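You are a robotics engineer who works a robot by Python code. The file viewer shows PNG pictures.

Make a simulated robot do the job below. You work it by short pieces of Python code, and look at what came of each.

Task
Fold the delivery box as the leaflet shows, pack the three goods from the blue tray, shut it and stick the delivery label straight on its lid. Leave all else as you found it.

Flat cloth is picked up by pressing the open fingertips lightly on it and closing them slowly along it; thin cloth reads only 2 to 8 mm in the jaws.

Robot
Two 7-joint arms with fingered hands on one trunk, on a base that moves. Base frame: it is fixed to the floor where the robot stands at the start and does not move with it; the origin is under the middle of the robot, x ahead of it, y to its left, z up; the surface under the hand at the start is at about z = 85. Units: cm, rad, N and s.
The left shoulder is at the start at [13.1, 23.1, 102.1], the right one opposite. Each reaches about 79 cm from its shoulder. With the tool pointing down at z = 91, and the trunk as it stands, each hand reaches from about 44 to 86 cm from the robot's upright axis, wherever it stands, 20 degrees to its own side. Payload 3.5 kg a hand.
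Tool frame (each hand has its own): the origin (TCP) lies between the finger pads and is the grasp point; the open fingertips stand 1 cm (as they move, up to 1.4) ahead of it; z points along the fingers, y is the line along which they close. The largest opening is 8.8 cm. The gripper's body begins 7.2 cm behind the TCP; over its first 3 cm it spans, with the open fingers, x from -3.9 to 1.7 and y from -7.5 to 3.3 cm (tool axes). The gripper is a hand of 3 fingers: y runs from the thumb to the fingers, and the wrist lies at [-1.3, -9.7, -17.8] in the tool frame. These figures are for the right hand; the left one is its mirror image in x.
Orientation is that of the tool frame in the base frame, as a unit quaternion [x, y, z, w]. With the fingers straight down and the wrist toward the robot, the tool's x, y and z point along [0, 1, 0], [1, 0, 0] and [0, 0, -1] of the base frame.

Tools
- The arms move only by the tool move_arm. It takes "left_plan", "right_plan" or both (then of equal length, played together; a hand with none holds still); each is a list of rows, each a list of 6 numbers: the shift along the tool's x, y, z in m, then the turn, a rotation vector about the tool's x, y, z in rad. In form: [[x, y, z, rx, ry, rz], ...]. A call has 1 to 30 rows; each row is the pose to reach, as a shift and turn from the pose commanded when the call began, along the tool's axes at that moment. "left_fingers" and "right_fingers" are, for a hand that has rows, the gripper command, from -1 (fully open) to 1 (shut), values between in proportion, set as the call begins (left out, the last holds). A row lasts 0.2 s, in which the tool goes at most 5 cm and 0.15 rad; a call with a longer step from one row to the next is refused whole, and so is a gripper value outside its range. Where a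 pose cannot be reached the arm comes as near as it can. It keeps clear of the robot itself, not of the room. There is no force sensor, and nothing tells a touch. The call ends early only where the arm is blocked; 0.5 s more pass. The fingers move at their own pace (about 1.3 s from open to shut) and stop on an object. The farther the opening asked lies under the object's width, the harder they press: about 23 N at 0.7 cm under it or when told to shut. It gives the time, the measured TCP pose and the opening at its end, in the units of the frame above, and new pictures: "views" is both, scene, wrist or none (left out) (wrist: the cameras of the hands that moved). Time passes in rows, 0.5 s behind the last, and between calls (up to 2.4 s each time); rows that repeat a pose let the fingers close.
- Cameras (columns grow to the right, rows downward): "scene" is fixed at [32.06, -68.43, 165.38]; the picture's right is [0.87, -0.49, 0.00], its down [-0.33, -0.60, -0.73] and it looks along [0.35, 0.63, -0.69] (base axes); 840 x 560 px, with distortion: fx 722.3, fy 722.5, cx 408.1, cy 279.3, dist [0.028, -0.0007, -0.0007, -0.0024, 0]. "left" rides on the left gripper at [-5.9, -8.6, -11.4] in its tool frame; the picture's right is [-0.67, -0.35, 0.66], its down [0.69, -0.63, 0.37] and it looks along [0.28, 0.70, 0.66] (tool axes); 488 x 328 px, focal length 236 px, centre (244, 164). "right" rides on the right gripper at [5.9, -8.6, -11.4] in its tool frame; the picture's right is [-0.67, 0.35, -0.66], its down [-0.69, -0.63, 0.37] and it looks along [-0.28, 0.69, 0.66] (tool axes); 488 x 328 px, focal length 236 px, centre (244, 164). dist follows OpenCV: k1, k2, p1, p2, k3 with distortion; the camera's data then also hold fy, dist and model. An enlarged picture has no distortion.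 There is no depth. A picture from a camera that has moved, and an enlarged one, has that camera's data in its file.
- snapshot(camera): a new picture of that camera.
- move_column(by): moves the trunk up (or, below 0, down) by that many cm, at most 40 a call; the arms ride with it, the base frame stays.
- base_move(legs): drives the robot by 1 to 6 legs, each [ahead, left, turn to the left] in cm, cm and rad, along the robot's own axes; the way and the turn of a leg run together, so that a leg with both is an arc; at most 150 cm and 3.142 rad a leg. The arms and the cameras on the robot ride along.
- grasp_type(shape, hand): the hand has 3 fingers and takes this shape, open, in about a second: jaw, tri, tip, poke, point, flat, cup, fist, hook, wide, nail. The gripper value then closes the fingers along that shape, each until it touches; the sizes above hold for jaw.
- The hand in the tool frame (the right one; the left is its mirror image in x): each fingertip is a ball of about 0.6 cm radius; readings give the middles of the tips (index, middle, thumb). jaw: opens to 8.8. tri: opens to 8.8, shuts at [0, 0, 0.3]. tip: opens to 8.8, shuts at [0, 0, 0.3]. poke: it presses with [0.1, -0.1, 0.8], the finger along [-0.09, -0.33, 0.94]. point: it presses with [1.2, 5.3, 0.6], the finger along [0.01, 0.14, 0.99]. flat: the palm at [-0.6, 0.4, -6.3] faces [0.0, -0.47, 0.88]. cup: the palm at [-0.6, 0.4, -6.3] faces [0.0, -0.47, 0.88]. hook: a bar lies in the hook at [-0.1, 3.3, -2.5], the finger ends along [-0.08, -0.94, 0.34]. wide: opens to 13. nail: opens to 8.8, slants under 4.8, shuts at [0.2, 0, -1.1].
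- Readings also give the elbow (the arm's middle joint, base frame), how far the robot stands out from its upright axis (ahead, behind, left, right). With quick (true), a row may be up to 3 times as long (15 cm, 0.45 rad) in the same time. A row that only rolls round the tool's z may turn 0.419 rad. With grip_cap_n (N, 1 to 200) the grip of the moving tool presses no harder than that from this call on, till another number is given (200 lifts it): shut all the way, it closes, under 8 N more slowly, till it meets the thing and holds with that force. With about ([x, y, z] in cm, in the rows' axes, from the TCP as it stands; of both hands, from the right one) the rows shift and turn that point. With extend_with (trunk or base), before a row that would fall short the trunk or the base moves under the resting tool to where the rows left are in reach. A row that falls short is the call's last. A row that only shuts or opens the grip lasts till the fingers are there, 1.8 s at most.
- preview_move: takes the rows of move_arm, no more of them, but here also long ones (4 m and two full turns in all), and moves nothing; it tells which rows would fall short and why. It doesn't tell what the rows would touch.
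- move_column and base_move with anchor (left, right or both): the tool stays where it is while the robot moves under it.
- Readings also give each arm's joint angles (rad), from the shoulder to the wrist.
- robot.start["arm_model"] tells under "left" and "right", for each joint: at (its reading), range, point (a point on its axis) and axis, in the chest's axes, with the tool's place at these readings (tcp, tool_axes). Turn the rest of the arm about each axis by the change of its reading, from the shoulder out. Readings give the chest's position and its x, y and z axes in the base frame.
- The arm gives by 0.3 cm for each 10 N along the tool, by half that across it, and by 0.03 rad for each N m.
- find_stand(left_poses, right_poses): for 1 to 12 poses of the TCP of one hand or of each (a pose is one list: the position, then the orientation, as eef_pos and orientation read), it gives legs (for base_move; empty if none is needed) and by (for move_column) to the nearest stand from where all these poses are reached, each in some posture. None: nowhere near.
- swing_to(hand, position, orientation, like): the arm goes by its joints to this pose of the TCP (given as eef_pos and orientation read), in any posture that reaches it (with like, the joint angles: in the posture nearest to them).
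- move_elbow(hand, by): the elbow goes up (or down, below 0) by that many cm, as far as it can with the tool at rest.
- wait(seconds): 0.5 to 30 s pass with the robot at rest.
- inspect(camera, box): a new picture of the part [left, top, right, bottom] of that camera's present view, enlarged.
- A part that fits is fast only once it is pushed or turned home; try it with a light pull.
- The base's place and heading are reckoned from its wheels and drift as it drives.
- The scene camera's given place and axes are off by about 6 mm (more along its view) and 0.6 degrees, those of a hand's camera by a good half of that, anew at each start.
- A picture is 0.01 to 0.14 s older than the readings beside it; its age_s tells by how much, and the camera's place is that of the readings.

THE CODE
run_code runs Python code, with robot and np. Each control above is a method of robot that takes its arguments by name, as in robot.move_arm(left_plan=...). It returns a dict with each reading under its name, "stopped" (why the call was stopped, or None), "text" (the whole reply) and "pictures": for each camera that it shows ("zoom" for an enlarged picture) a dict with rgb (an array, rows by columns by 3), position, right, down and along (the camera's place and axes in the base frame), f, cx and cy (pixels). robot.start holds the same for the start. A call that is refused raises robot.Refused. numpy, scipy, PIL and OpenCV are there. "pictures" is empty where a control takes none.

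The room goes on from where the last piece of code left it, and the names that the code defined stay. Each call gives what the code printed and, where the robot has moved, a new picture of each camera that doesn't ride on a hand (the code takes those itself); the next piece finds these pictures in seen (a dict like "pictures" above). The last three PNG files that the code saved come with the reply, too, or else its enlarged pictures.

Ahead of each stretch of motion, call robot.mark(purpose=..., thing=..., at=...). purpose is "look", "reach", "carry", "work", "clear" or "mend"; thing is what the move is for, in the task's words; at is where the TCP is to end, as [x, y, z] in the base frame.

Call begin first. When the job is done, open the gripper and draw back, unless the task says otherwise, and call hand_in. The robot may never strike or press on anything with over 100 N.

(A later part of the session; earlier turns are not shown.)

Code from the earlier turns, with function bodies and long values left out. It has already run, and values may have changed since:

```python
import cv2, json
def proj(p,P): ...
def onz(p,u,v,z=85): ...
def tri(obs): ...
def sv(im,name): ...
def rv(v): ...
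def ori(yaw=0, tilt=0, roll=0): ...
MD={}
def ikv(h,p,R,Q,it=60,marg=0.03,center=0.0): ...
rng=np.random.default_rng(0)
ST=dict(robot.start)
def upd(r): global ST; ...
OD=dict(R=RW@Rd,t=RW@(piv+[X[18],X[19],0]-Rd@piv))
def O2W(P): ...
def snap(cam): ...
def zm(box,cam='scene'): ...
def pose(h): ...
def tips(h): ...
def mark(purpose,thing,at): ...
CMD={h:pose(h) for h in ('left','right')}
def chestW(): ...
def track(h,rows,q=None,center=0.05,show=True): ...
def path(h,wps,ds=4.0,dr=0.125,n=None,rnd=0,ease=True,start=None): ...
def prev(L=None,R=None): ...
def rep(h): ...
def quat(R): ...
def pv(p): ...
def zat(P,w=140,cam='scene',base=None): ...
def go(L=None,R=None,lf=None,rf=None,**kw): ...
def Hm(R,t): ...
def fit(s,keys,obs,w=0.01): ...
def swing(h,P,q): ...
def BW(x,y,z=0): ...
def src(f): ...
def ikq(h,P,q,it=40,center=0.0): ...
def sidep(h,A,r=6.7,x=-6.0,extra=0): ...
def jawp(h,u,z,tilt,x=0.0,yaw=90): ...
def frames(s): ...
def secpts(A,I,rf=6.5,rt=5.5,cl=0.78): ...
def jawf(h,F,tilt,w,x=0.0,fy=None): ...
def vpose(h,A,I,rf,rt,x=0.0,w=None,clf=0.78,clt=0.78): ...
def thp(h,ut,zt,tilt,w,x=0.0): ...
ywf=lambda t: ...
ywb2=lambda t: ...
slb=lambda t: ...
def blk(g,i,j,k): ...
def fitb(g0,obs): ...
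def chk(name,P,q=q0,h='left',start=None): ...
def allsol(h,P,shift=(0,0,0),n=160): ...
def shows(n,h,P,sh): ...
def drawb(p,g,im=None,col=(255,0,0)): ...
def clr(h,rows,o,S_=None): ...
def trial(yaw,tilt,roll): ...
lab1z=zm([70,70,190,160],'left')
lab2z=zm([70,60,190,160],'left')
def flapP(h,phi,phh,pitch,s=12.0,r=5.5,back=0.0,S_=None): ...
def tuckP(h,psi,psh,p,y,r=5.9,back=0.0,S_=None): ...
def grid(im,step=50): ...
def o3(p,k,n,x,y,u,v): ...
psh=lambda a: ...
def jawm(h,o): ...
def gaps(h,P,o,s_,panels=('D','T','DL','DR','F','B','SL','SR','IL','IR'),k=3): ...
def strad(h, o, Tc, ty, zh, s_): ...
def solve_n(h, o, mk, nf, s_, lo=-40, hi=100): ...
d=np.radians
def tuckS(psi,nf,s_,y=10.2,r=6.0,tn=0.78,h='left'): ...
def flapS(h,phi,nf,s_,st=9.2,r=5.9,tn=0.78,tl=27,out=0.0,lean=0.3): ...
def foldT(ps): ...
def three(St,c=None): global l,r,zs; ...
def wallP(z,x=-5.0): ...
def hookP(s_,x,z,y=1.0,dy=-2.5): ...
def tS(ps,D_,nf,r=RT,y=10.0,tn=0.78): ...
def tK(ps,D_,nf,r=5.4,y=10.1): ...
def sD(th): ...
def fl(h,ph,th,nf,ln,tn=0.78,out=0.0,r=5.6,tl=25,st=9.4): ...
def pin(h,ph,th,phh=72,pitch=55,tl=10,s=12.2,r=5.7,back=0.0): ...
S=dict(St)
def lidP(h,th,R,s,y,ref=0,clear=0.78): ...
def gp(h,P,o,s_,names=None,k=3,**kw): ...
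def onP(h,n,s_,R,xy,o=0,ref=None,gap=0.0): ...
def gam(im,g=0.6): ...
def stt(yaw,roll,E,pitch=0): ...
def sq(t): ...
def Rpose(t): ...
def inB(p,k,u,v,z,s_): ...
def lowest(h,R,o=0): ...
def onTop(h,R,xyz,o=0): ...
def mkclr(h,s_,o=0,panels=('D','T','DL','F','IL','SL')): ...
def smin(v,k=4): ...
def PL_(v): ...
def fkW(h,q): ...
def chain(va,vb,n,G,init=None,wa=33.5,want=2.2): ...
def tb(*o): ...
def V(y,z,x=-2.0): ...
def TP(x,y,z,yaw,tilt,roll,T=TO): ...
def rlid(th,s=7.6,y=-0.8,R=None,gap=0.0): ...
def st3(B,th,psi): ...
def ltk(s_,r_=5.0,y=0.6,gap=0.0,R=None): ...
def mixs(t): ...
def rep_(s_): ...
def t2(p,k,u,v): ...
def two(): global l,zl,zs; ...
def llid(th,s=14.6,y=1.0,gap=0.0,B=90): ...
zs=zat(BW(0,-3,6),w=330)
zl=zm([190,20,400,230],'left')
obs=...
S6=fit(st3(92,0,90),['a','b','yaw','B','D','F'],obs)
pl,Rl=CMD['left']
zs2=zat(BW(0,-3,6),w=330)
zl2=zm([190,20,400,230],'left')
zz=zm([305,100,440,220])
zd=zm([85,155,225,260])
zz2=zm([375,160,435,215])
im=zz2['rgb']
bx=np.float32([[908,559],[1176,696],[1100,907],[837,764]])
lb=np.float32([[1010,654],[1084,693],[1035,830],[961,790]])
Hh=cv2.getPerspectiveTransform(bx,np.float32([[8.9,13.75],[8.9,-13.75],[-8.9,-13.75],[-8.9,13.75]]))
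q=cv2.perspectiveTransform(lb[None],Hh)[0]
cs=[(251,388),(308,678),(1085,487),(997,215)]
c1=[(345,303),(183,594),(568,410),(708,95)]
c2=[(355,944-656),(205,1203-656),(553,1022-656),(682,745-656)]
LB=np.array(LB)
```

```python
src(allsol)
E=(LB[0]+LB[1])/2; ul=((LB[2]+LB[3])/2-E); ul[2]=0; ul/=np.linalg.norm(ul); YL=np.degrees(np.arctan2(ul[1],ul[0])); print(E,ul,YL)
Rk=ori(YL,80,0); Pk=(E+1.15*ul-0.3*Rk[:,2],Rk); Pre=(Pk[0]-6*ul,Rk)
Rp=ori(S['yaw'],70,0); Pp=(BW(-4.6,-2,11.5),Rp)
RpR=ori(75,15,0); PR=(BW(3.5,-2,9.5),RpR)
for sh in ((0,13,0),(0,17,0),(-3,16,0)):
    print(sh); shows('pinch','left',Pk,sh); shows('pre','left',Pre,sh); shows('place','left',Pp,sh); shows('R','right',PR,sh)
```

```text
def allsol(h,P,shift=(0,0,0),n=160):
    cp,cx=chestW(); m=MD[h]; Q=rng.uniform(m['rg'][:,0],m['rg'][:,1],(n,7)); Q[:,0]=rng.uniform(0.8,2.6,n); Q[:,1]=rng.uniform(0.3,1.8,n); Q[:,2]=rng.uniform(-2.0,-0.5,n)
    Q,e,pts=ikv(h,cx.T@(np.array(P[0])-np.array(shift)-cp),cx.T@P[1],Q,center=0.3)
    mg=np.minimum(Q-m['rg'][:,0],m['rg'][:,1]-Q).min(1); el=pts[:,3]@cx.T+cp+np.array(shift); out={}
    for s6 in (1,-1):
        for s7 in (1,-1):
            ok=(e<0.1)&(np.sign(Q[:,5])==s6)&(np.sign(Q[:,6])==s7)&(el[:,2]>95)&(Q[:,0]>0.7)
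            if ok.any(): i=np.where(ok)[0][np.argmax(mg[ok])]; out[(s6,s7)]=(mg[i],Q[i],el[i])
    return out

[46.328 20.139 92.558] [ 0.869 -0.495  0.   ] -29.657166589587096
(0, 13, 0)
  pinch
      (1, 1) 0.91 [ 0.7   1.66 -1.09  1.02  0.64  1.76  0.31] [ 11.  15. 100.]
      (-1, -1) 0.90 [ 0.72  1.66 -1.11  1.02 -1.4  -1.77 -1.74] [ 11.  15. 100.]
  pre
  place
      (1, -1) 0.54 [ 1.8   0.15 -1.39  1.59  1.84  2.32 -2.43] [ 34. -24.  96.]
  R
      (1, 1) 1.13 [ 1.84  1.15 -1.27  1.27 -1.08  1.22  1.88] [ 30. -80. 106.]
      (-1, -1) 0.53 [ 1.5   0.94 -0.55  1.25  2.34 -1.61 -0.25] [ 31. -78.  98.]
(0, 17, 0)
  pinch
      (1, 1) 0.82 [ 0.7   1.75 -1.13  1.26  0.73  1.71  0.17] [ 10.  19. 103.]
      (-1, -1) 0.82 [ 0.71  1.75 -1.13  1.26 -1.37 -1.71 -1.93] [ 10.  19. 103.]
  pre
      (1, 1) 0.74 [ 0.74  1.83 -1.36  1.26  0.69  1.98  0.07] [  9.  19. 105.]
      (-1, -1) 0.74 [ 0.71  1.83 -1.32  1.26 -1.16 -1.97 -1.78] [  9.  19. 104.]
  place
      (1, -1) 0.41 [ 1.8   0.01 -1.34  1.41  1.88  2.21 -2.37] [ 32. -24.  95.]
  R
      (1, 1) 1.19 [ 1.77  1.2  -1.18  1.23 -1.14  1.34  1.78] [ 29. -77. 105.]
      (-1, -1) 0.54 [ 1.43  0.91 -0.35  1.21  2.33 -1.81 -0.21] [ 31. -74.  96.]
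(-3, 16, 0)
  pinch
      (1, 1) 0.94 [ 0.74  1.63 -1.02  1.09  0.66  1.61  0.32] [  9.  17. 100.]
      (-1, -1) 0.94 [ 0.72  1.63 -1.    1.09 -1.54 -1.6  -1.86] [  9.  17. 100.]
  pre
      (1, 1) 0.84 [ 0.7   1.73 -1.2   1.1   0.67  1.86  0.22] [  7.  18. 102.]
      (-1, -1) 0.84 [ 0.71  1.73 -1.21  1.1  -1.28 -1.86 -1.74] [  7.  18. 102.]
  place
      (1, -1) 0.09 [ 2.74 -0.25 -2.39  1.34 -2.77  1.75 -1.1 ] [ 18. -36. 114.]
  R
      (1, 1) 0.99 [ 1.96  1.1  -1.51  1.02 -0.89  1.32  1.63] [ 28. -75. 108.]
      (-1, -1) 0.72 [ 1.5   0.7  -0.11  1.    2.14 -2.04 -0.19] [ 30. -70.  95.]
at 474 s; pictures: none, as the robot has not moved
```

```python
def allsol2(h,P,shift,n=240,zmin=70):
    cp,cx=chestW(); m=MD[h]; Q=rng.uniform(m['rg'][:,0],m['rg'][:,1],(n,7)); Q[:,0]=rng.uniform(-0.3,2.4,n); Q[:,1]=rng.uniform(0.1,1.6,n); Q[:,2]=rng.uniform(-1.8,0.5,n)
    Q,e,pts=ikv(h,cx.T@(np.array(P[0])-np.array(shift)-cp),cx.T@P[1],Q,center=0.3)
    mg=np.minimum(Q-m['rg'][:,0],m['rg'][:,1]-Q).min(1); el=pts[:,3]@cx.T+cp+np.array(shift)
    for s6 in (1,-1):
        for lo,hi in ((zmin,88),(88,98),(98,115)):
            ok=(e<0.1)&(np.sign(Q[:,5])==s6)&(el[:,2]>lo)&(el[:,2]<=hi)&(Q[:,2]<0.6)&(Q[:,0]>-0.6)
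            if ok.any(): i=np.where(ok)[0][np.argmax(mg[ok])]; print('      %.2f'%mg[i],np.round(Q[i],2),np.round(el[i]))
print(np.round(MD['left']['rg'],2).tolist())
for sh in ((-10,25,0),(-12,38,0)): print('pinch',sh); allsol2('left',Pk,sh)
for sh in ((0,0,0),(-8,0,0),(-8,-8,0),(-12,-12,0)): print('place',sh); allsol2('left',Pp,sh)
print(robot.find_stand(left_poses=[pv(Pk[0])+quat(Pk[1]),pv(Pre[0])+quat(Pre[1])]))
print(robot.find_stand(left_poses=[pv(Pk[0])+quat(Pk[1]),pv(Pre[0])+quat(Pre[1]),pv(Pp[0])+quat(Pp[1])],right_poses=[pv(PR[0])+quat(PR[1])]))
```

```text
[[-1.15, 2.97], [-0.4, 2.57], [-2.57, 2.57], [0.03, 2.51], [-2.86, 2.86], [-2.86, 2.86], [-3.0, 3.0]]
pinch (-10, 25, 0)
      1.19 [ 0.62  0.81  0.43  1.23 -0.87  1.01  1.26] [ 6. 18. 81.]
      1.19 [ 0.62  1.36 -0.43  1.23  0.45  1.06  0.49] [ 4. 25. 93.]
      1.04 [ 0.92  1.53 -1.01  1.24  0.76  1.28  0.26] [ 5. 25. 98.]
      0.27 [ 0.68  0.7   0.58  1.23  2.59 -1.11 -1.19] [ 7. 16. 79.]
      0.84 [ 0.79  1.48 -0.8   1.24 -1.8  -1.2  -2.16] [ 5. 26. 96.]
      0.83 [ 1.15  1.56 -1.37  1.25 -1.49 -1.39 -2.18] [  7.  25. 100.]
pinch (-12, 38, 0)
      0.95 [ 0.58  0.89  0.02  1.56 -0.15  0.49  0.91] [ 3. 32. 82.]
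      0.95 [ 0.66  1.21 -0.39  1.56  0.72  0.67  0.21] [ 3. 36. 89.]
      0.93 [ 1.08  1.47 -1.12  1.59  1.1   1.06 -0.13] [ 6. 37. 98.]
      0.69 [ 0.7   0.42  0.5   1.57  2.18 -0.86 -1.11] [ 6. 21. 75.]
      0.46 [ 0.64  1.17 -0.33  1.56 -2.18 -0.63 -2.54] [ 3. 36. 88.]
      0.36 [ 1.52  1.5  -1.73  1.59 -1.21 -1.31 -2.64] [  8.  36. 103.]
place (0, 0, 0)
      0.43 [ 1.41  0.46 -1.12  2.05  1.72  2.09 -2.57] [ 33. -25.  88.]
      0.45 [ 1.47  0.49 -1.18  2.06  1.73  2.16 -2.56] [ 33. -24.  90.]
      0.48 [ 0.97  0.1  -0.72  2.04 -0.57 -1.46  1.3 ] [ 23. -31.  76.]
place (-8, 0, 0)
      0.70 [ 1.4   0.45 -1.01  1.79  1.94  1.71 -2.3 ] [ 25. -25.  88.]
      0.72 [ 1.45  0.47 -1.06  1.79  1.95  1.76 -2.28] [ 25. -25.  89.]
      0.73 [ 1.26  0.33 -0.84  1.78 -0.34 -1.54  1.67] [ 22. -27.  84.]
      0.72 [ 1.42  0.46 -1.03  1.79 -0.14 -1.73  1.91] [ 25. -25.  88.]
place (-8, -8, 0)
      0.54 [ 1.31  0.69 -0.96  1.98  2.03  1.64 -2.24] [ 23. -25.  88.]
      0.56 [ 0.92  0.18 -0.41  1.96 -0.51 -1.07  1.12] [ 15. -36.  76.]
      0.54 [ 1.32  0.7  -0.98  1.98 -0.12 -1.65  1.91] [ 23. -25.  89.]
place (-12, -12, 0)
      0.06 [ 0.91 -0.34  0.17  1.86  2.66  0.51  2.91] [  7. -53.  76.]
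      0.63 [ 1.29  0.78 -0.91  1.88  2.14  1.44 -2.08] [ 18. -27.  89.]
      0.65 [ 0.94  0.25 -0.3   1.86 -0.46 -0.92  1.09] [ 12. -38.  77.]
      0.62 [ 1.44  0.86 -1.11  1.89 -0.08 -1.55  2.08] [ 19. -26.  93.]
{'stopped': None, 'text': 'legs: [[0.0, 22.5, 0.0]]\nby: 0.0', 'legs': [[0.0, 22.5, 0.0]], 'by': 0.0, 'pictures': {}}
{'stopped': None, 'text': 'legs: [[15.0, 15.0, 0.0]]\nby: 0.0', 'legs': [[15.0, 15.0, 0.0]], 'by': 0.0, 'pictures': {}}
at 476 s; pictures: scene
```

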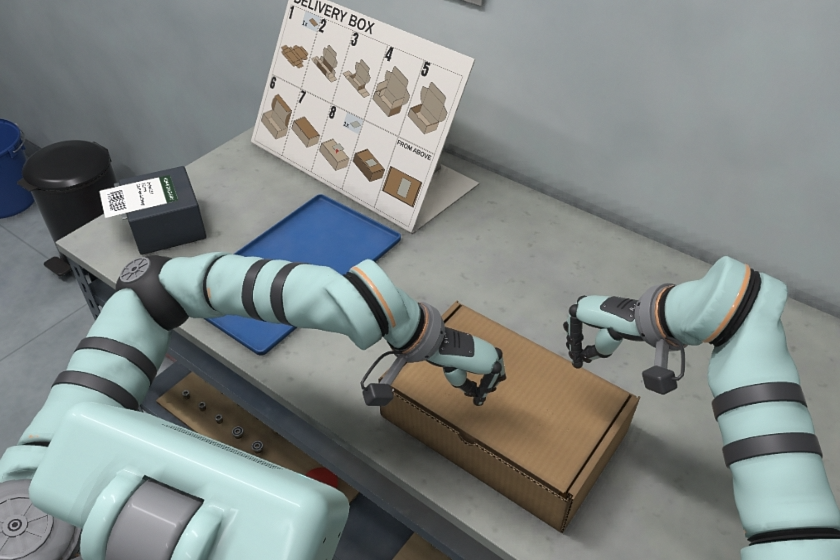

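```python
def baseM():
    x,y,h=ST['robot x, y, heading']; return Hm(OD['R']@rv([0,0,h]),O2W([x,y,0]))
def drive(leg):
    M0=baseM(); r=upd(robot.base_move(legs=[leg])); M=baseM()@np.linalg.inv(M0)
    for h in CMD: CMD[h]=((M@np.r_[CMD[h][0],1])[:3],M[:3,:3]@CMD[h][1]); 
    print(r['stopped'],np.round(baseM()[:2,3],2),np.degrees(np.arctan2(baseM()[1,0],baseM()[0,0])))
    for h in CMD: rep(h)
mark('reach','delivery label',Pk[0])
drive([-6,24,0])
```

```text
None [-14.1  -28.11] 0.3004103820832256
left tcp [ 42.49 -27.49  96.85] off [ 0.48 -0.56 -0.02] rot [ 0.   0.1 -0.1] w 0.02 q [ 1.81  0.95 -0.94  1.91  1.69 -1.38  0.92] elbow [ 26.   9. 105.]
   tips [[42.01, -27.68, 96.59], [43.66, -27.09, 96.6], [42.82, -27.52, 96.84]] tool [[-0.51, -0.2, 0.19], [1.13, 0.38, 0.4], [0.23, 0.22, 0.06]]
right tcp [ 49.08 -35.69 102.91] off [ 0.2  -0.35 -0.15] rot [-0.1  0.1 -0.2] w 0.0 q [ 2.02  0.95 -1.15  1.14 -1.37  1.56  2.06] elbow [ 26. -63. 110.]
   tips [[48.68, -35.91, 102.79], [49.99, -35.42, 102.45], [49.62, -35.56, 102.91]] tool [[0.34, -0.32, 0.11], [-0.87, 0.39, 0.44], [-0.5, 0.24, -0.01]]
at 478 s; pictures: scene
```

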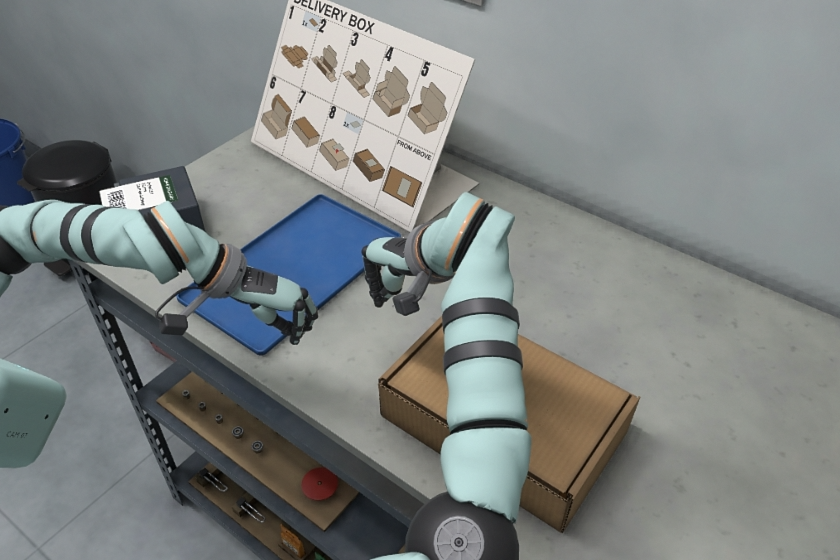

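```python
for h,off in (('left',[-0.18,-0.23,0.02]),('right',[-0.2,-0.01,-0.14])):
    p,R=pose(h); CMD[h]=(p-off,R)
Look=(E-4.5*ul+[0,0,8],ori(YL,52,0))
rows=path('left',[(np.array([45,-14,101.]),ori(-42,35,2)),(np.array([46,5,103.]),ori(-33,55,0)),Look],rnd=3,ds=4.3)
print(len(rows)); o=track('left',rows,show=2)
o2=track('left',path('left',[Pre,Pk],start=Look),q=o[-1][0],show=3)
prev(rows,None)
```

```text
14
0 [ 1.74  1.02 -0.89  1.94  1.65 -1.31  0.86] err 0.00 elbow [ 25.  11. 103.] wrist [ 34. -15. 112.]
2 [ 1.5   1.25 -0.7   2.06  1.52 -1.03  0.75] err 0.00 elbow [ 20.  18. 102.] wrist [ 33.  -6. 111.]
4 [ 1.2   1.48 -0.5   2.09  1.48 -0.66  0.57] err 0.00 elbow [ 13.  22. 101.] wrist [ 32.   2. 109.]
6 [ 0.83  1.72 -0.3   2.03  1.78 -0.21  0.08] err 0.00 elbow [  6.  25. 105.] wrist [ 31.  10. 107.]
8 [ 0.38  1.46  0.27  1.9   2.15 -0.4  -0.38] err 0.00 elbow [ 4. 25. 96.] wrist [ 30.  17. 105.]
10 [ 0.33  1.26  0.51  1.75  2.26 -0.77 -0.44] err 0.00 elbow [ 3. 25. 91.] wrist [ 28.  25. 105.]
12 [ 0.36  1.18  0.66  1.54  2.36 -1.09 -0.48] err 0.00 elbow [ 3. 24. 89.] wrist [ 26.  32. 104.]
13 [ 0.39  1.15  0.69  1.5   2.36 -1.18 -0.47] err 0.00 elbow [ 3. 24. 89.] wrist [ 26.  33. 104.]
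0 [ 0.43  1.05  0.73  1.51  2.33 -1.2  -0.51] err 0.00 elbow [ 4. 22. 86.] wrist [ 25.  33. 101.]
3 [ 0.56  0.65  0.92  1.45  2.41 -1.37 -0.77] err 0.00 elbow [ 7. 14. 78.] wrist [25. 33. 89.]
6 [ 0.76  0.51  0.96  1.35  2.3  -1.44 -0.85] err 0.00 elbow [13. 10. 77.] wrist [31. 30. 86.]
every row is in reach
left fingertips at the last pose, as now bent (base frame): [[30.8, 37.0, 100.3], [31.5, 38.5, 100.7], [31.0, 37.8, 100.7]]
at 480 s; pictures: scene
```

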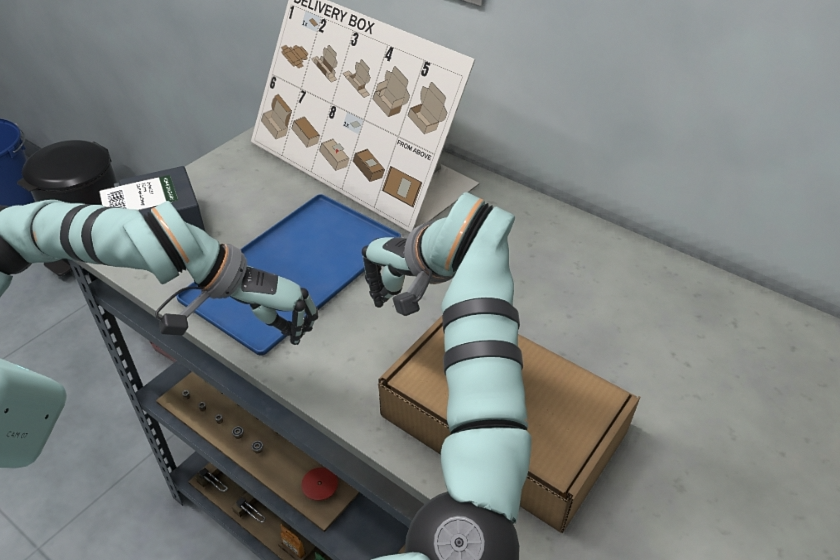

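```python
A=(np.array([46,-7,101.5]),ori(-38,42,1))
rowsA=path('left',[A],ds=4.3); oA=track('left',rowsA,show=False); qA=oA[-1][0]; print(np.round(qA,2))
Pre=(Pk[0]-7*ul+[0,0,1.0],Rk)
qB,e,pts=ikq('left',Pre,[0.7,1.35,-0.5,1.3,0.5,1.2,0.4],center=0.1); print(np.round(qB,2),e,np.round(pts[3]),np.round(pts[5]))
Ml=Hm(rv([0,0,d(YL)]),E)
for t in np.linspace(0,1,9):
    P,pts=fkW('left',qA+(qB-qA)*t); sp=[(nm,P[0]+P[1]@c,r_) for nm,c,r_ in jawm('left',3.5)[3]]
    low=min((x[1][2]-x[2]-85 if x[1][0]+x[2]>39.75 else 99,x[0]) for x in sp)
    def dbox(p,r_):
        x=(np.linalg.inv(Ml)@np.r_[p,1])[:3]; return np.linalg.norm(np.maximum(0,np.maximum([0,-5.5,-8]-x,x-[14.5,5.5,0])))-r_
    print(np.round(P[0],1),'over table %.1f'%low[0],'to dispenser %.1f'%min(dbox(x[1],x[2]) for x in sp))
o=track('left',path('left',[Pk],start=Pre),q=qB,show=2)
```

```text
[ 1.07  1.58 -0.44  2.05  1.51 -0.47  0.45]
[ 0.08  1.67 -0.28  1.4   0.68  1.42  0.26] 3.086062960047968e-14 [  1.  26. 101.] [25. 34. 87.]
[ 46.   -7.  101.5] over table 14.1 to dispenser 17.4
[ 48.5  -3.5 101. ] over table 13.5 to dispenser 13.2
[ 50.2   0.6 100.2] over table 12.5 to dispenser 9.5
[50.9  4.9 99.2] over table 11.4 to dispenser 5.6
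[50.6  9.2 98.1] over table 9.2 to dispenser 2.9
[49.4 13.3 96.9] over table 7.0 to dispenser 1.4
[47.2 17.  95.7] over table 5.0 to dispenser 0.1
[44.4 20.3 94.6] over table 6.4 to dispenser 1.4
[41.  23.2 93.6] over table 5.4 to dispenser 5.7
0 [ 0.2   1.61 -0.32  1.39  0.65  1.33  0.3 ] err 0.00 elbow [ 2. 26. 99.] wrist [27. 33. 87.]
2 [ 0.44  1.49 -0.41  1.33  0.59  1.17  0.37] err 0.00 elbow [ 4. 25. 96.] wrist [31. 30. 86.]
at 480 s; pictures: none, as the robot has not moved
```

```python
Hi=(Pk[0]-8.5*ul+[0,0,8.5],ori(YL,72,0))
def sweep(qA,qB):
    for t in np.linspace(0,1,9):
        P,pts=fkW('left',qA+(qB-qA)*t); sp=[(nm,P[0]+P[1]@c,r_) for nm,c,r_ in jawm('left',3.5)[3]]
        low=min((x[1][2]-x[2]-85 if x[1][0]+x[2]>39.75 else 99,x[0]) for x in sp)
        print(np.round(P[0],1),'over table %.1f'%low[0],'to dispenser %.1f'%min(dbox(x[1],x[2]) for x in sp))
qB,e,pts=ikq('left',Hi,[0.6,1.2,0.1,1.5,-0.2,1.2,0.7]); print(np.round(qB,2),e,np.round(pts[3]),np.round(pts[5]))
sweep(qA,qB)
o=track('left',path('left',[Pre,Pk],start=Hi),q=qB,show=2)
```

```text
[-0.17  1.41  0.56  1.49  0.07  0.89  1.05] 2.4497005346544626e-14 [-4. 26. 96.] [23. 35. 97.]
[ 46.   -7.  101.5] over table 14.1 to dispenser 17.4
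[ 48.4  -3.6 103.2] over table 15.6 to dispenser 14.7
[ 49.8   0.4 104.4] over table 16.7 to dispenser 12.3
[ 50.1   4.8 105.2] over table 16.5 to dispenser 10.4
[ 49.5   9.1 105.4] over table 15.6 to dispenser 9.0
[ 48.1  13.3 105.1] over table 14.4 to dispenser 9.2
[ 45.9  17.2 104.2] over table 16.1 to dispenser 8.6
[ 43.1  20.7 102.8] over table 14.8 to dispenser 8.1
[ 39.7  23.9 101.1] over table 13.2 to dispenser 9.7
0 [-0.08  1.35  0.47  1.48  0.07  0.92  0.98] err 0.00 elbow [-4. 26. 94.] wrist [24. 35. 94.]
2 [0.16 1.2  0.25 1.39 0.01 1.   0.82] err 0.00 elbow [-1. 24. 88.] wrist [27. 33. 87.]
4 [ 0.36  1.16  0.1   1.33 -0.    0.94  0.81] err 0.00 elbow [ 3. 23. 87.] wrist [31. 30. 86.]
at 480 s; pictures: none, as the robot has not moved
```

```python
go(L=rowsA,lf=1-3.6/4.4)
qA=np.array(ST['left_joint angles']); sweep(qA,qB)
ok=np.abs(qA-oA[-1][0]).max()<0.7
if ok:
    swing('left',Hi,qB)
    l=snap('left'); sv(cv2.resize(gam(l['rgb'],.8),None,fx=3,fy=3,interpolation=cv2.INTER_CUBIC),'b.png')
    r=snap('right'); sv(cv2.resize(gam(r['rgb'],.8),None,fx=2,fy=2,interpolation=cv2.INTER_CUBIC),'c.png')
    zd2=zm([10,120,220,260]); sv(cv2.resize(zd2['rgb'],None,fx=2,fy=2,interpolation=cv2.INTER_CUBIC),'a.png')
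```

```text
left tcp [ 45.81  -7.36 101.43] off [-0.19 -0.36 -0.07] rot [-0.2 -0.  -0.3] w 3.64 q [ 1.07  1.6  -0.44  2.08  1.49 -0.46  0.48] elbow [ 10.  24. 103.]
   tips [[47.05, -9.0, 102.84], [47.87, -7.85, 102.94], [44.44, -6.34, 99.55]] tool [[-0.49, 2.43, 0.28], [0.92, 2.43, 0.18], [-0.07, -2.53, 0.25]]
[ 45.3  -7.4 101.9] over table 14.6 to dispenser 18.0
[ 47.8  -4.1 103.6] over table 16.0 to dispenser 15.3
[ 49.2  -0.2 104.9] over table 17.2 to dispenser 12.9
[ 49.7   4.1 105.6] over table 16.9 to dispenser 10.9
[ 49.3   8.5 105.8] over table 15.9 to dispenser 9.4
[ 47.9  12.8 105.3] over table 14.7 to dispenser 9.3
[ 45.8  16.8 104.3] over table 16.3 to dispenser 8.7
[ 43.1  20.5 102.9] over table 14.8 to dispenser 8.1
[ 39.7  24.  101. ] over table 13.1 to dispenser 9.6
Traceback (most recent call last):
  File "code316", line 6, in <module>
    swing('left',Hi,qB)
    ~~~~~^^^^^^^^^^^^^^
  File "code52", line 8, in swing
    r=upd(robot.swing_to(hand=h,position=pv(P[0]),orientation=quat(P[1]),like=[float(v) for v in q])); CMD[h]=P; print(r['stopped']); rep(h)
          ~~~~~~~~~~~~~~^^^^^^^^^^^^^^^^^^^^^^^^^^^^^^^^^^^^^^^^^^^^^^^^^^^^^^^^^^^^^^^^^^^^^^^^^^^^
Refused: it found no way there; nothing moved
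at 484 s; pictures: scene
```

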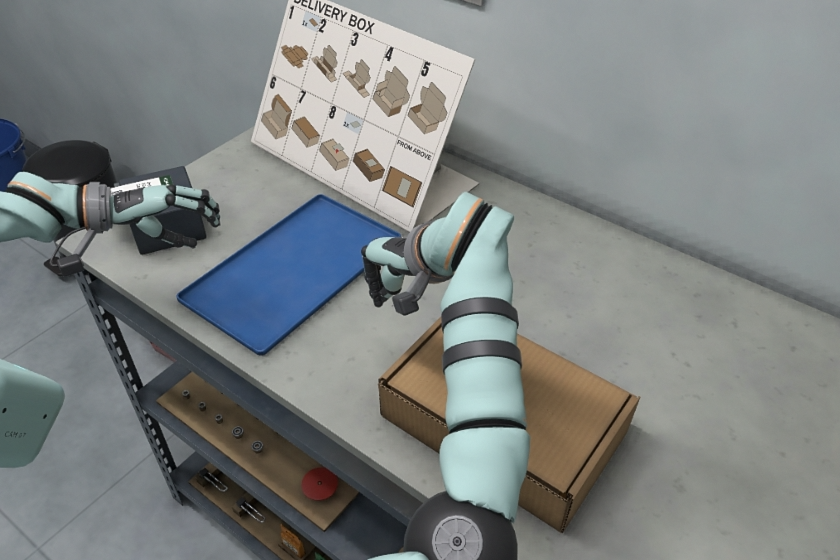

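```python
def minsweep(qA,qB):
    m=99
    for t in np.linspace(0,1,13):
        P,pts=fkW('left',qA+(qB-qA)*t); m=min(m,min(dbox(P[0]+P[1]@c,r_) for nm,c,r_ in jawm('left',3.6)[3]))
    return round(m,1)
for q0_ in ([0.3,0.8,0.7,1.5,-0.8,1.1,1.3],[0.4,1.2,0.1,1.5,-0.2,1.0,0.8],[0.6,1.7,-0.7,1.5,0.8,1.4,0.2],[1.2,1.75,-1.3,1.5,1.0,1.6,0.0],[1.5,1.7,-1.7,1.5,1.1,1.7,-0.2],[1.2,1.75,-1.3,1.5,-1.6,-1.6,-2.2],[0.5,0.7,0.8,1.5,2.3,-1.2,-0.8]):
    q,e,pts=ikq('left',Hi,q0_); print(np.round(q,2),round(e,2),np.round(pts[3]),minsweep(qA,q))
rows=path('left',[(np.array([47,0,101.]),ori(-33,80,0)),(np.array([45,12,101.]),ori(-30,82,0)),(Hi[0],Rk)],rnd=2,ds=4.3)
o=track('left',rows,show=1); prev(rows,None); print(ST.keys())
```

```text
[ 0.21  1.08  0.72  1.51 -0.82  0.96  1.64] 0.0 [-1. 23. 86.] 9.6
[-0.15  1.39  0.57  1.49  0.02  0.88  1.09] 0.0 [-4. 26. 96.] 8.3
[ 0.35  2.12 -0.81  1.52  0.92  1.58  0.27] 0.0 [  2.  23. 113.] 3.1
[ 1.1   2.06 -1.41  1.55  0.8   1.41  0.37] 0.0 [ -0.  24. 111.] 4.7
[ 1.52  2.06 -1.76  1.55  0.73  1.35  0.42] 0.0 [ -1.  24. 110.] 5.9
[ 1.04  2.06 -1.35  1.55 -1.52 -1.42 -1.96] 0.0 [  0.  24. 111.] 4.0
[ 0.47  0.86  0.89  1.53  2.44 -1.24 -0.63] 0.0 [ 5. 19. 82.] 8.5
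0 [ 0.98  1.6  -0.4   2.06  1.4  -0.35  0.48] err 0.00 elbow [  9.  24. 102.] wrist [ 31.   7. 107.]
1 [ 0.8   1.56 -0.26  2.07  1.16 -0.21  0.57] err 0.00 elbow [  8.  25. 100.] wrist [ 31.   8. 105.]
2 [ 0.65  1.45 -0.12  2.06  1.   -0.14  0.58] err 0.00 elbow [ 7. 25. 96.] wrist [ 31.   9. 102.]
3 [ 0.56  1.34 -0.03  2.04  0.91 -0.06  0.53] err 0.00 elbow [ 7. 24. 93.] wrist [ 31.  10. 100.]
4 [0.52 1.24 0.   2.01 0.83 0.05 0.46] err 0.00 elbow [ 6. 23. 90.] wrist [31. 11. 97.]
5 [0.48 1.16 0.02 1.97 0.76 0.19 0.4 ] err 0.00 elbow [ 6. 23. 88.] wrist [31. 12. 95.]
6 [0.39 1.23 0.06 1.91 0.73 0.35 0.41] err 0.00 elbow [ 4. 24. 89.] wrist [31. 15. 94.]
7 [0.29 1.31 0.11 1.84 0.7  0.5  0.44] err 0.00 elbow [ 2. 25. 91.] wrist [30. 19. 94.]
8 [0.19 1.37 0.16 1.77 0.65 0.63 0.48] err 0.00 elbow [ 1. 25. 93.] wrist [29. 22. 94.]
9 [0.05 1.43 0.25 1.7  0.6  0.76 0.53] err 0.00 elbow [-1. 26. 95.] wrist [28. 26. 94.]
10 [-0.08  1.47  0.33  1.62  0.54  0.89  0.59] err 0.00 elbow [-2. 26. 97.] wrist [26. 29. 94.]
11 [-0.19  1.49  0.4   1.52  0.46  1.01  0.65] err 0.00 elbow [-3. 26. 98.] wrist [24. 33. 95.]
12 [-0.21  1.49  0.42  1.47  0.43  1.06  0.68] err 0.00 elbow [-4. 26. 98.] wrist [24. 35. 95.]
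every row is in reach
left fingertips at the last pose, as now bent (base frame): [[28.3, 37.4, 103.4], [28.5, 38.8, 103.4], [27.5, 38.0, 98.6]]
dict_keys(['stopped', 'text', 't', 'left_eef_pos', 'left_orientation', 'left_width', 'left_shape', 'left_fingertips', 'left_joint angles', 'left_elbow', 'right_eef_pos', 'right_orientation', 'right_width', 'right_shape', 'right_fingertips', 'right_joint angles', 'right_elbow', 'trunk travel left (down, up)', 'robot x, y, heading', 'stands out', 'chest position', 'chest axes', 'pictures', 'arm_model', "left joints allow a turn about the tool's z of", "right joints allow a turn about the tool's z of", 'right hand out of reach, approached as far as the arm can'])
at 484 s; pictures: scene
```

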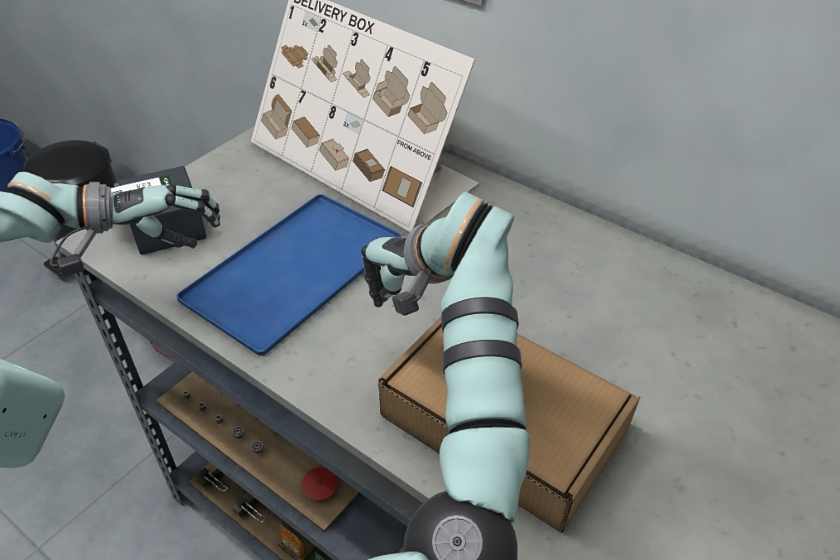

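```python
print(min(dbox(x[0]+x[1]@c,r_) for x in rows for nm,c,r_ in jawm('left',3.6)[3]))
prev(rows+path('left',[Pre,Pk],start=rows[-1]),None)
go(L=rows)
l=snap('left'); sv(cv2.resize(gam(l['rgb'],.8),None,fx=3,fy=3,interpolation=cv2.INTER_CUBIC),'b.png')
r=snap('right'); sv(cv2.resize(gam(r['rgb'],.8),None,fx=3,fy=3,interpolation=cv2.INTER_CUBIC),'c.png')
zd2=zm([0,120,225,270]); sv(cv2.resize(zd2['rgb'],None,fx=2,fy=2,interpolation=cv2.INTER_CUBIC),'a.png')
```

```text
5.430060571896198
every row is in reach
left fingertips at the last pose, as now bent (base frame): [[36.8, 36.3, 95.0], [37.0, 37.7, 95.0], [35.9, 37.0, 90.1]]
left tcp [ 39.37  23.83 101.04] off [-0.32 -0.09 -0.07] rot [ 0.2 -0.1 -0.3] w 3.64 q [-0.24  1.48  0.47  1.49  0.4   1.06  0.7 ] elbow [-4. 26. 98.]
   tips [[39.72, 23.05, 103.38], [40.34, 24.32, 103.41], [39.17, 23.87, 98.5]] tool [[-0.49, 2.43, 0.28], [0.92, 2.43, 0.18], [-0.07, -2.53, 0.25]]
at 487 s; pictures: scene, b.png, c.png, a.png
```

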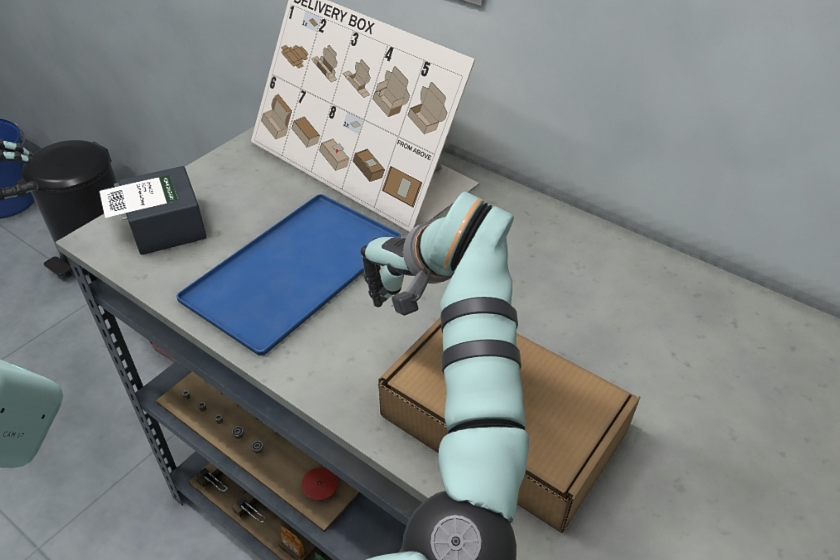

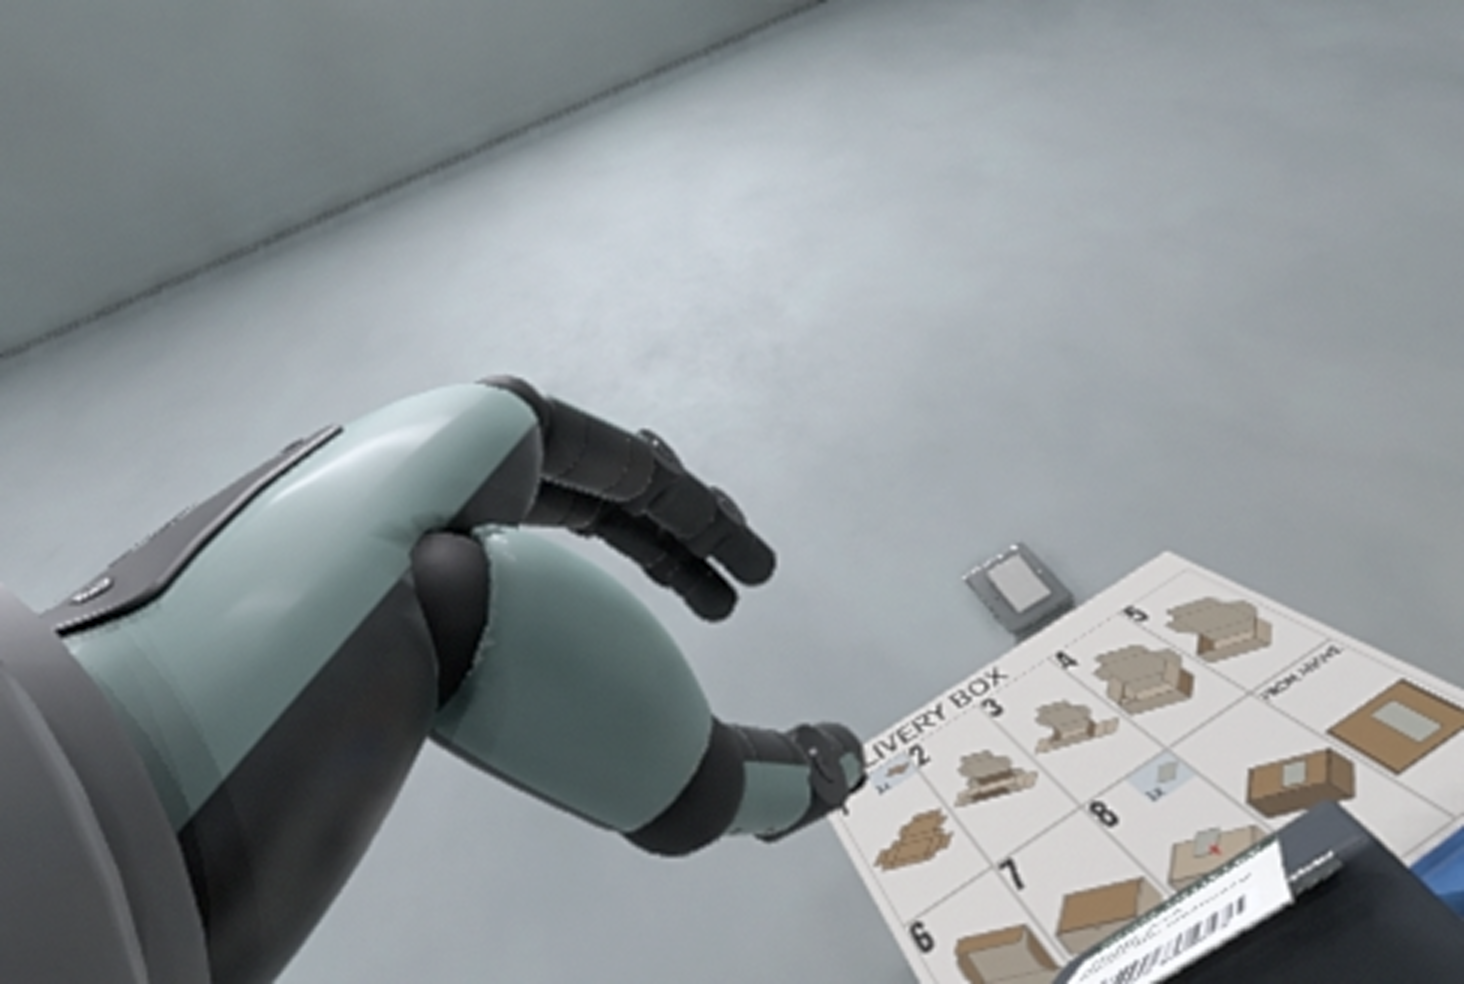

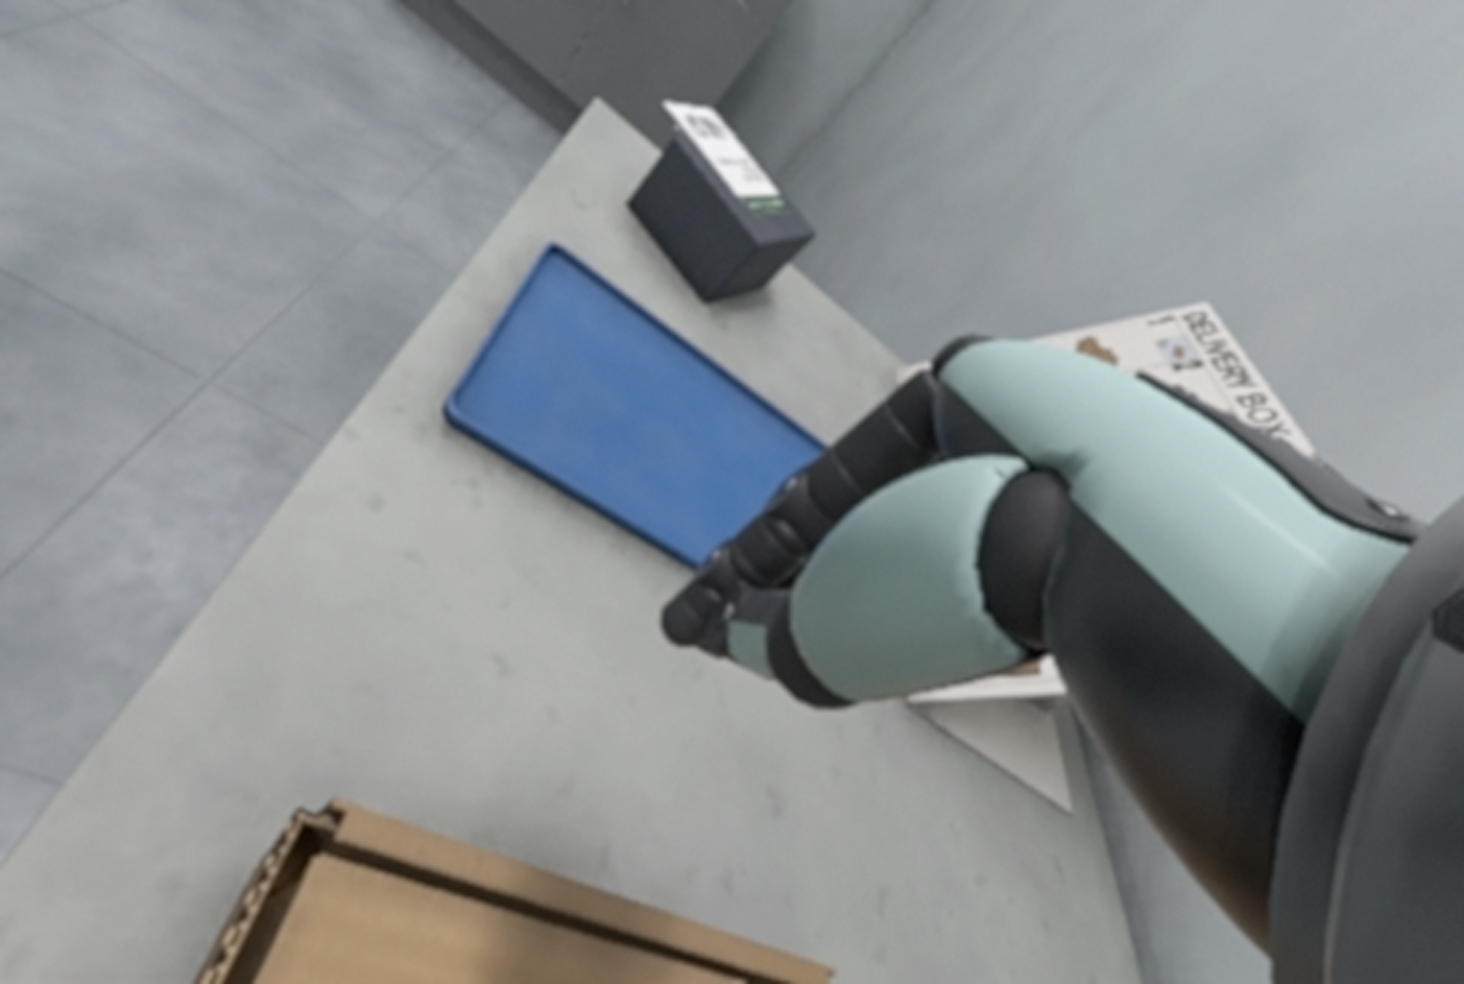

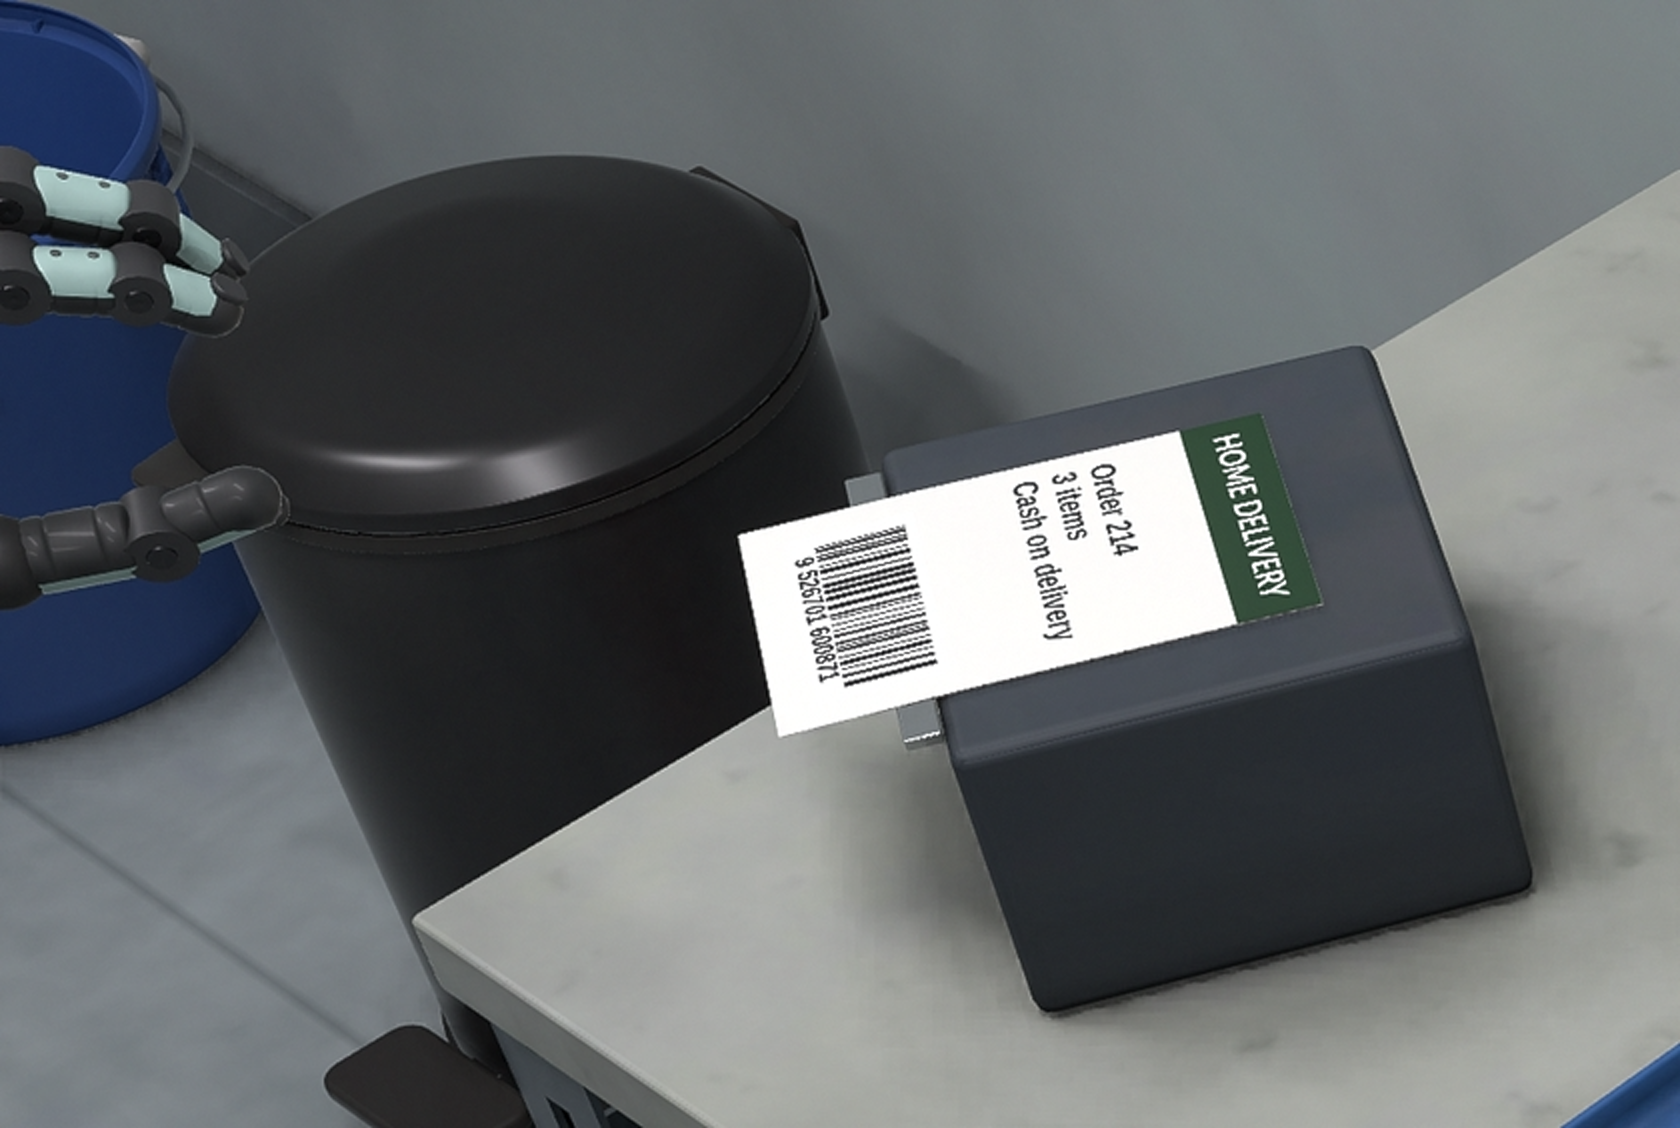

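```python
def pk(p,k,P): return np.round((proj(p,np.array(P))+.5)*k-.5)
print('L cam',[pk(l,3,P).tolist() for P in LB],' seen NR (1291,903) FR (1278,837)')
print('R cam',[pk(r,3,P).tolist() for P in LB],' seen NL (708,105) NR (663,101) FR(747,214) FL (787,208)')
print('scene tips',[pk(zd2,2,P).tolist() for P in tips('left')],' seen index (215,305) thumb (255,497)')
print('thumb on z',onz(*t2(zd2,2,255,497),z=tips('left')[2][2]),tips('left')[2],'index',onz(*t2(zd2,2,214,304),z=tips('left')[0][2]),tips('left')[0])
P=tri([t2(l,3,1291,903),t2(r,3,663,101)]); print('NR by wrist cams',P,LB[1])
P=tri([t2(l,3,1278,837),t2(r,3,747,214)]); print('FR by wrist cams',P,LB[2])
```

```text
L cam [[1014.0, 1070.0], [1296.0, 908.0], [1279.0, 840.0], [1097.0, 952.0]]  seen NR (1291,903) FR (1278,837)
R cam [[711.0, 114.0], [664.0, 107.0], [753.0, 218.0], [790.0, 214.0]]  seen NL (708,105) NR (663,101) FR(747,214) FL (787,208)
scene tips [[226.0, 313.0], [218.0, 275.0], [265.0, 510.0]]  seen index (215,305) thumb (255,497)
thumb on z [39.3   24.422 98.505] [39.172 23.874 98.505] index [ 39.738  23.51  103.383] [ 39.72   23.05  103.383]
NR by wrist cams (array([44.134, 17.032, 92.736]), [0.06483216761378706, 0.06483216761376386]) [44.466 16.851 92.521]
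FR by wrist cams (array([53.904, 11.386, 92.639]), [0.12739099281714308, 0.12739099281715446]) [54.409 11.232 92.642]
at 487 s; pictures: none, as the robot has not moved
```

```python
E2=E+[-0.3,0.0,0.08]
Pk=(E2+1.15*ul-0.3*Rk[:,2],Rk)
Nr=(Pk[0]-3.0*ul,Rk)
rows=path('left',[(Pk[0]-7*ul+[0,0,1.5],Rk),Nr],ds=2.6,rnd=2)
print([round(min(dbox(x[0]+x[1]@c,r_) for nm,c,r_ in jawm('left',3.6)[3]),1) for x in rows])
go(L=rows)
l=snap('left'); zl=zm([200,150,400,328],'left'); sv(cv2.resize(gam(zl['rgb'],.7),None,fx=3,fy=3,interpolation=cv2.INTER_CUBIC),'b.png')
zr=zm([160,0,290,110],'right'); sv(cv2.resize(gam(zr['rgb'],.8),None,fx=3,fy=3,interpolation=cv2.INTER_CUBIC),'c.png')
zd2=zm([45,150,195,250]); sv(cv2.resize(zd2['rgb'],None,fx=2,fy=2,interpolation=cv2.INTER_CUBIC),'a.png')
print([pk(zl,3,P).tolist() for P in LB],[pk(zr,3,P).tolist() for P in LB],[pk(zd2,2,P).tolist() for P in tips('left')])
```

```text
[np.float64(8.4), np.float64(7.1), np.float64(6.2), np.float64(4.8), np.float64(2.8), np.float64(2.0)]
left tcp [44.04 21.1  92.8 ] off [-0.13 -0.1   0.11] rot [ 0.2 -0.1 -0.3] w 3.64 q [0.17 1.34 0.04 1.4  0.31 1.06 0.58] elbow [ 0. 25. 92.]
   tips [[44.39, 20.32, 95.14], [45.01, 21.59, 95.17], [43.84, 21.14, 90.26]] tool [[-0.49, 2.43, 0.28], [0.92, 2.43, 0.18], [-0.07, -2.53, 0.25]]
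[[395.0, 591.0], [821.0, 231.0], [1024.0, 331.0], [727.0, 562.0]] [[837.0, 339.0], [697.0, 319.0], [963.0, 648.0], [1075.0, 636.0]] [[461.0, 534.0], [445.0, 478.0], [497.0, 801.0]]
at 489 s; pictures: scene, b.png, c.png, a.png
```

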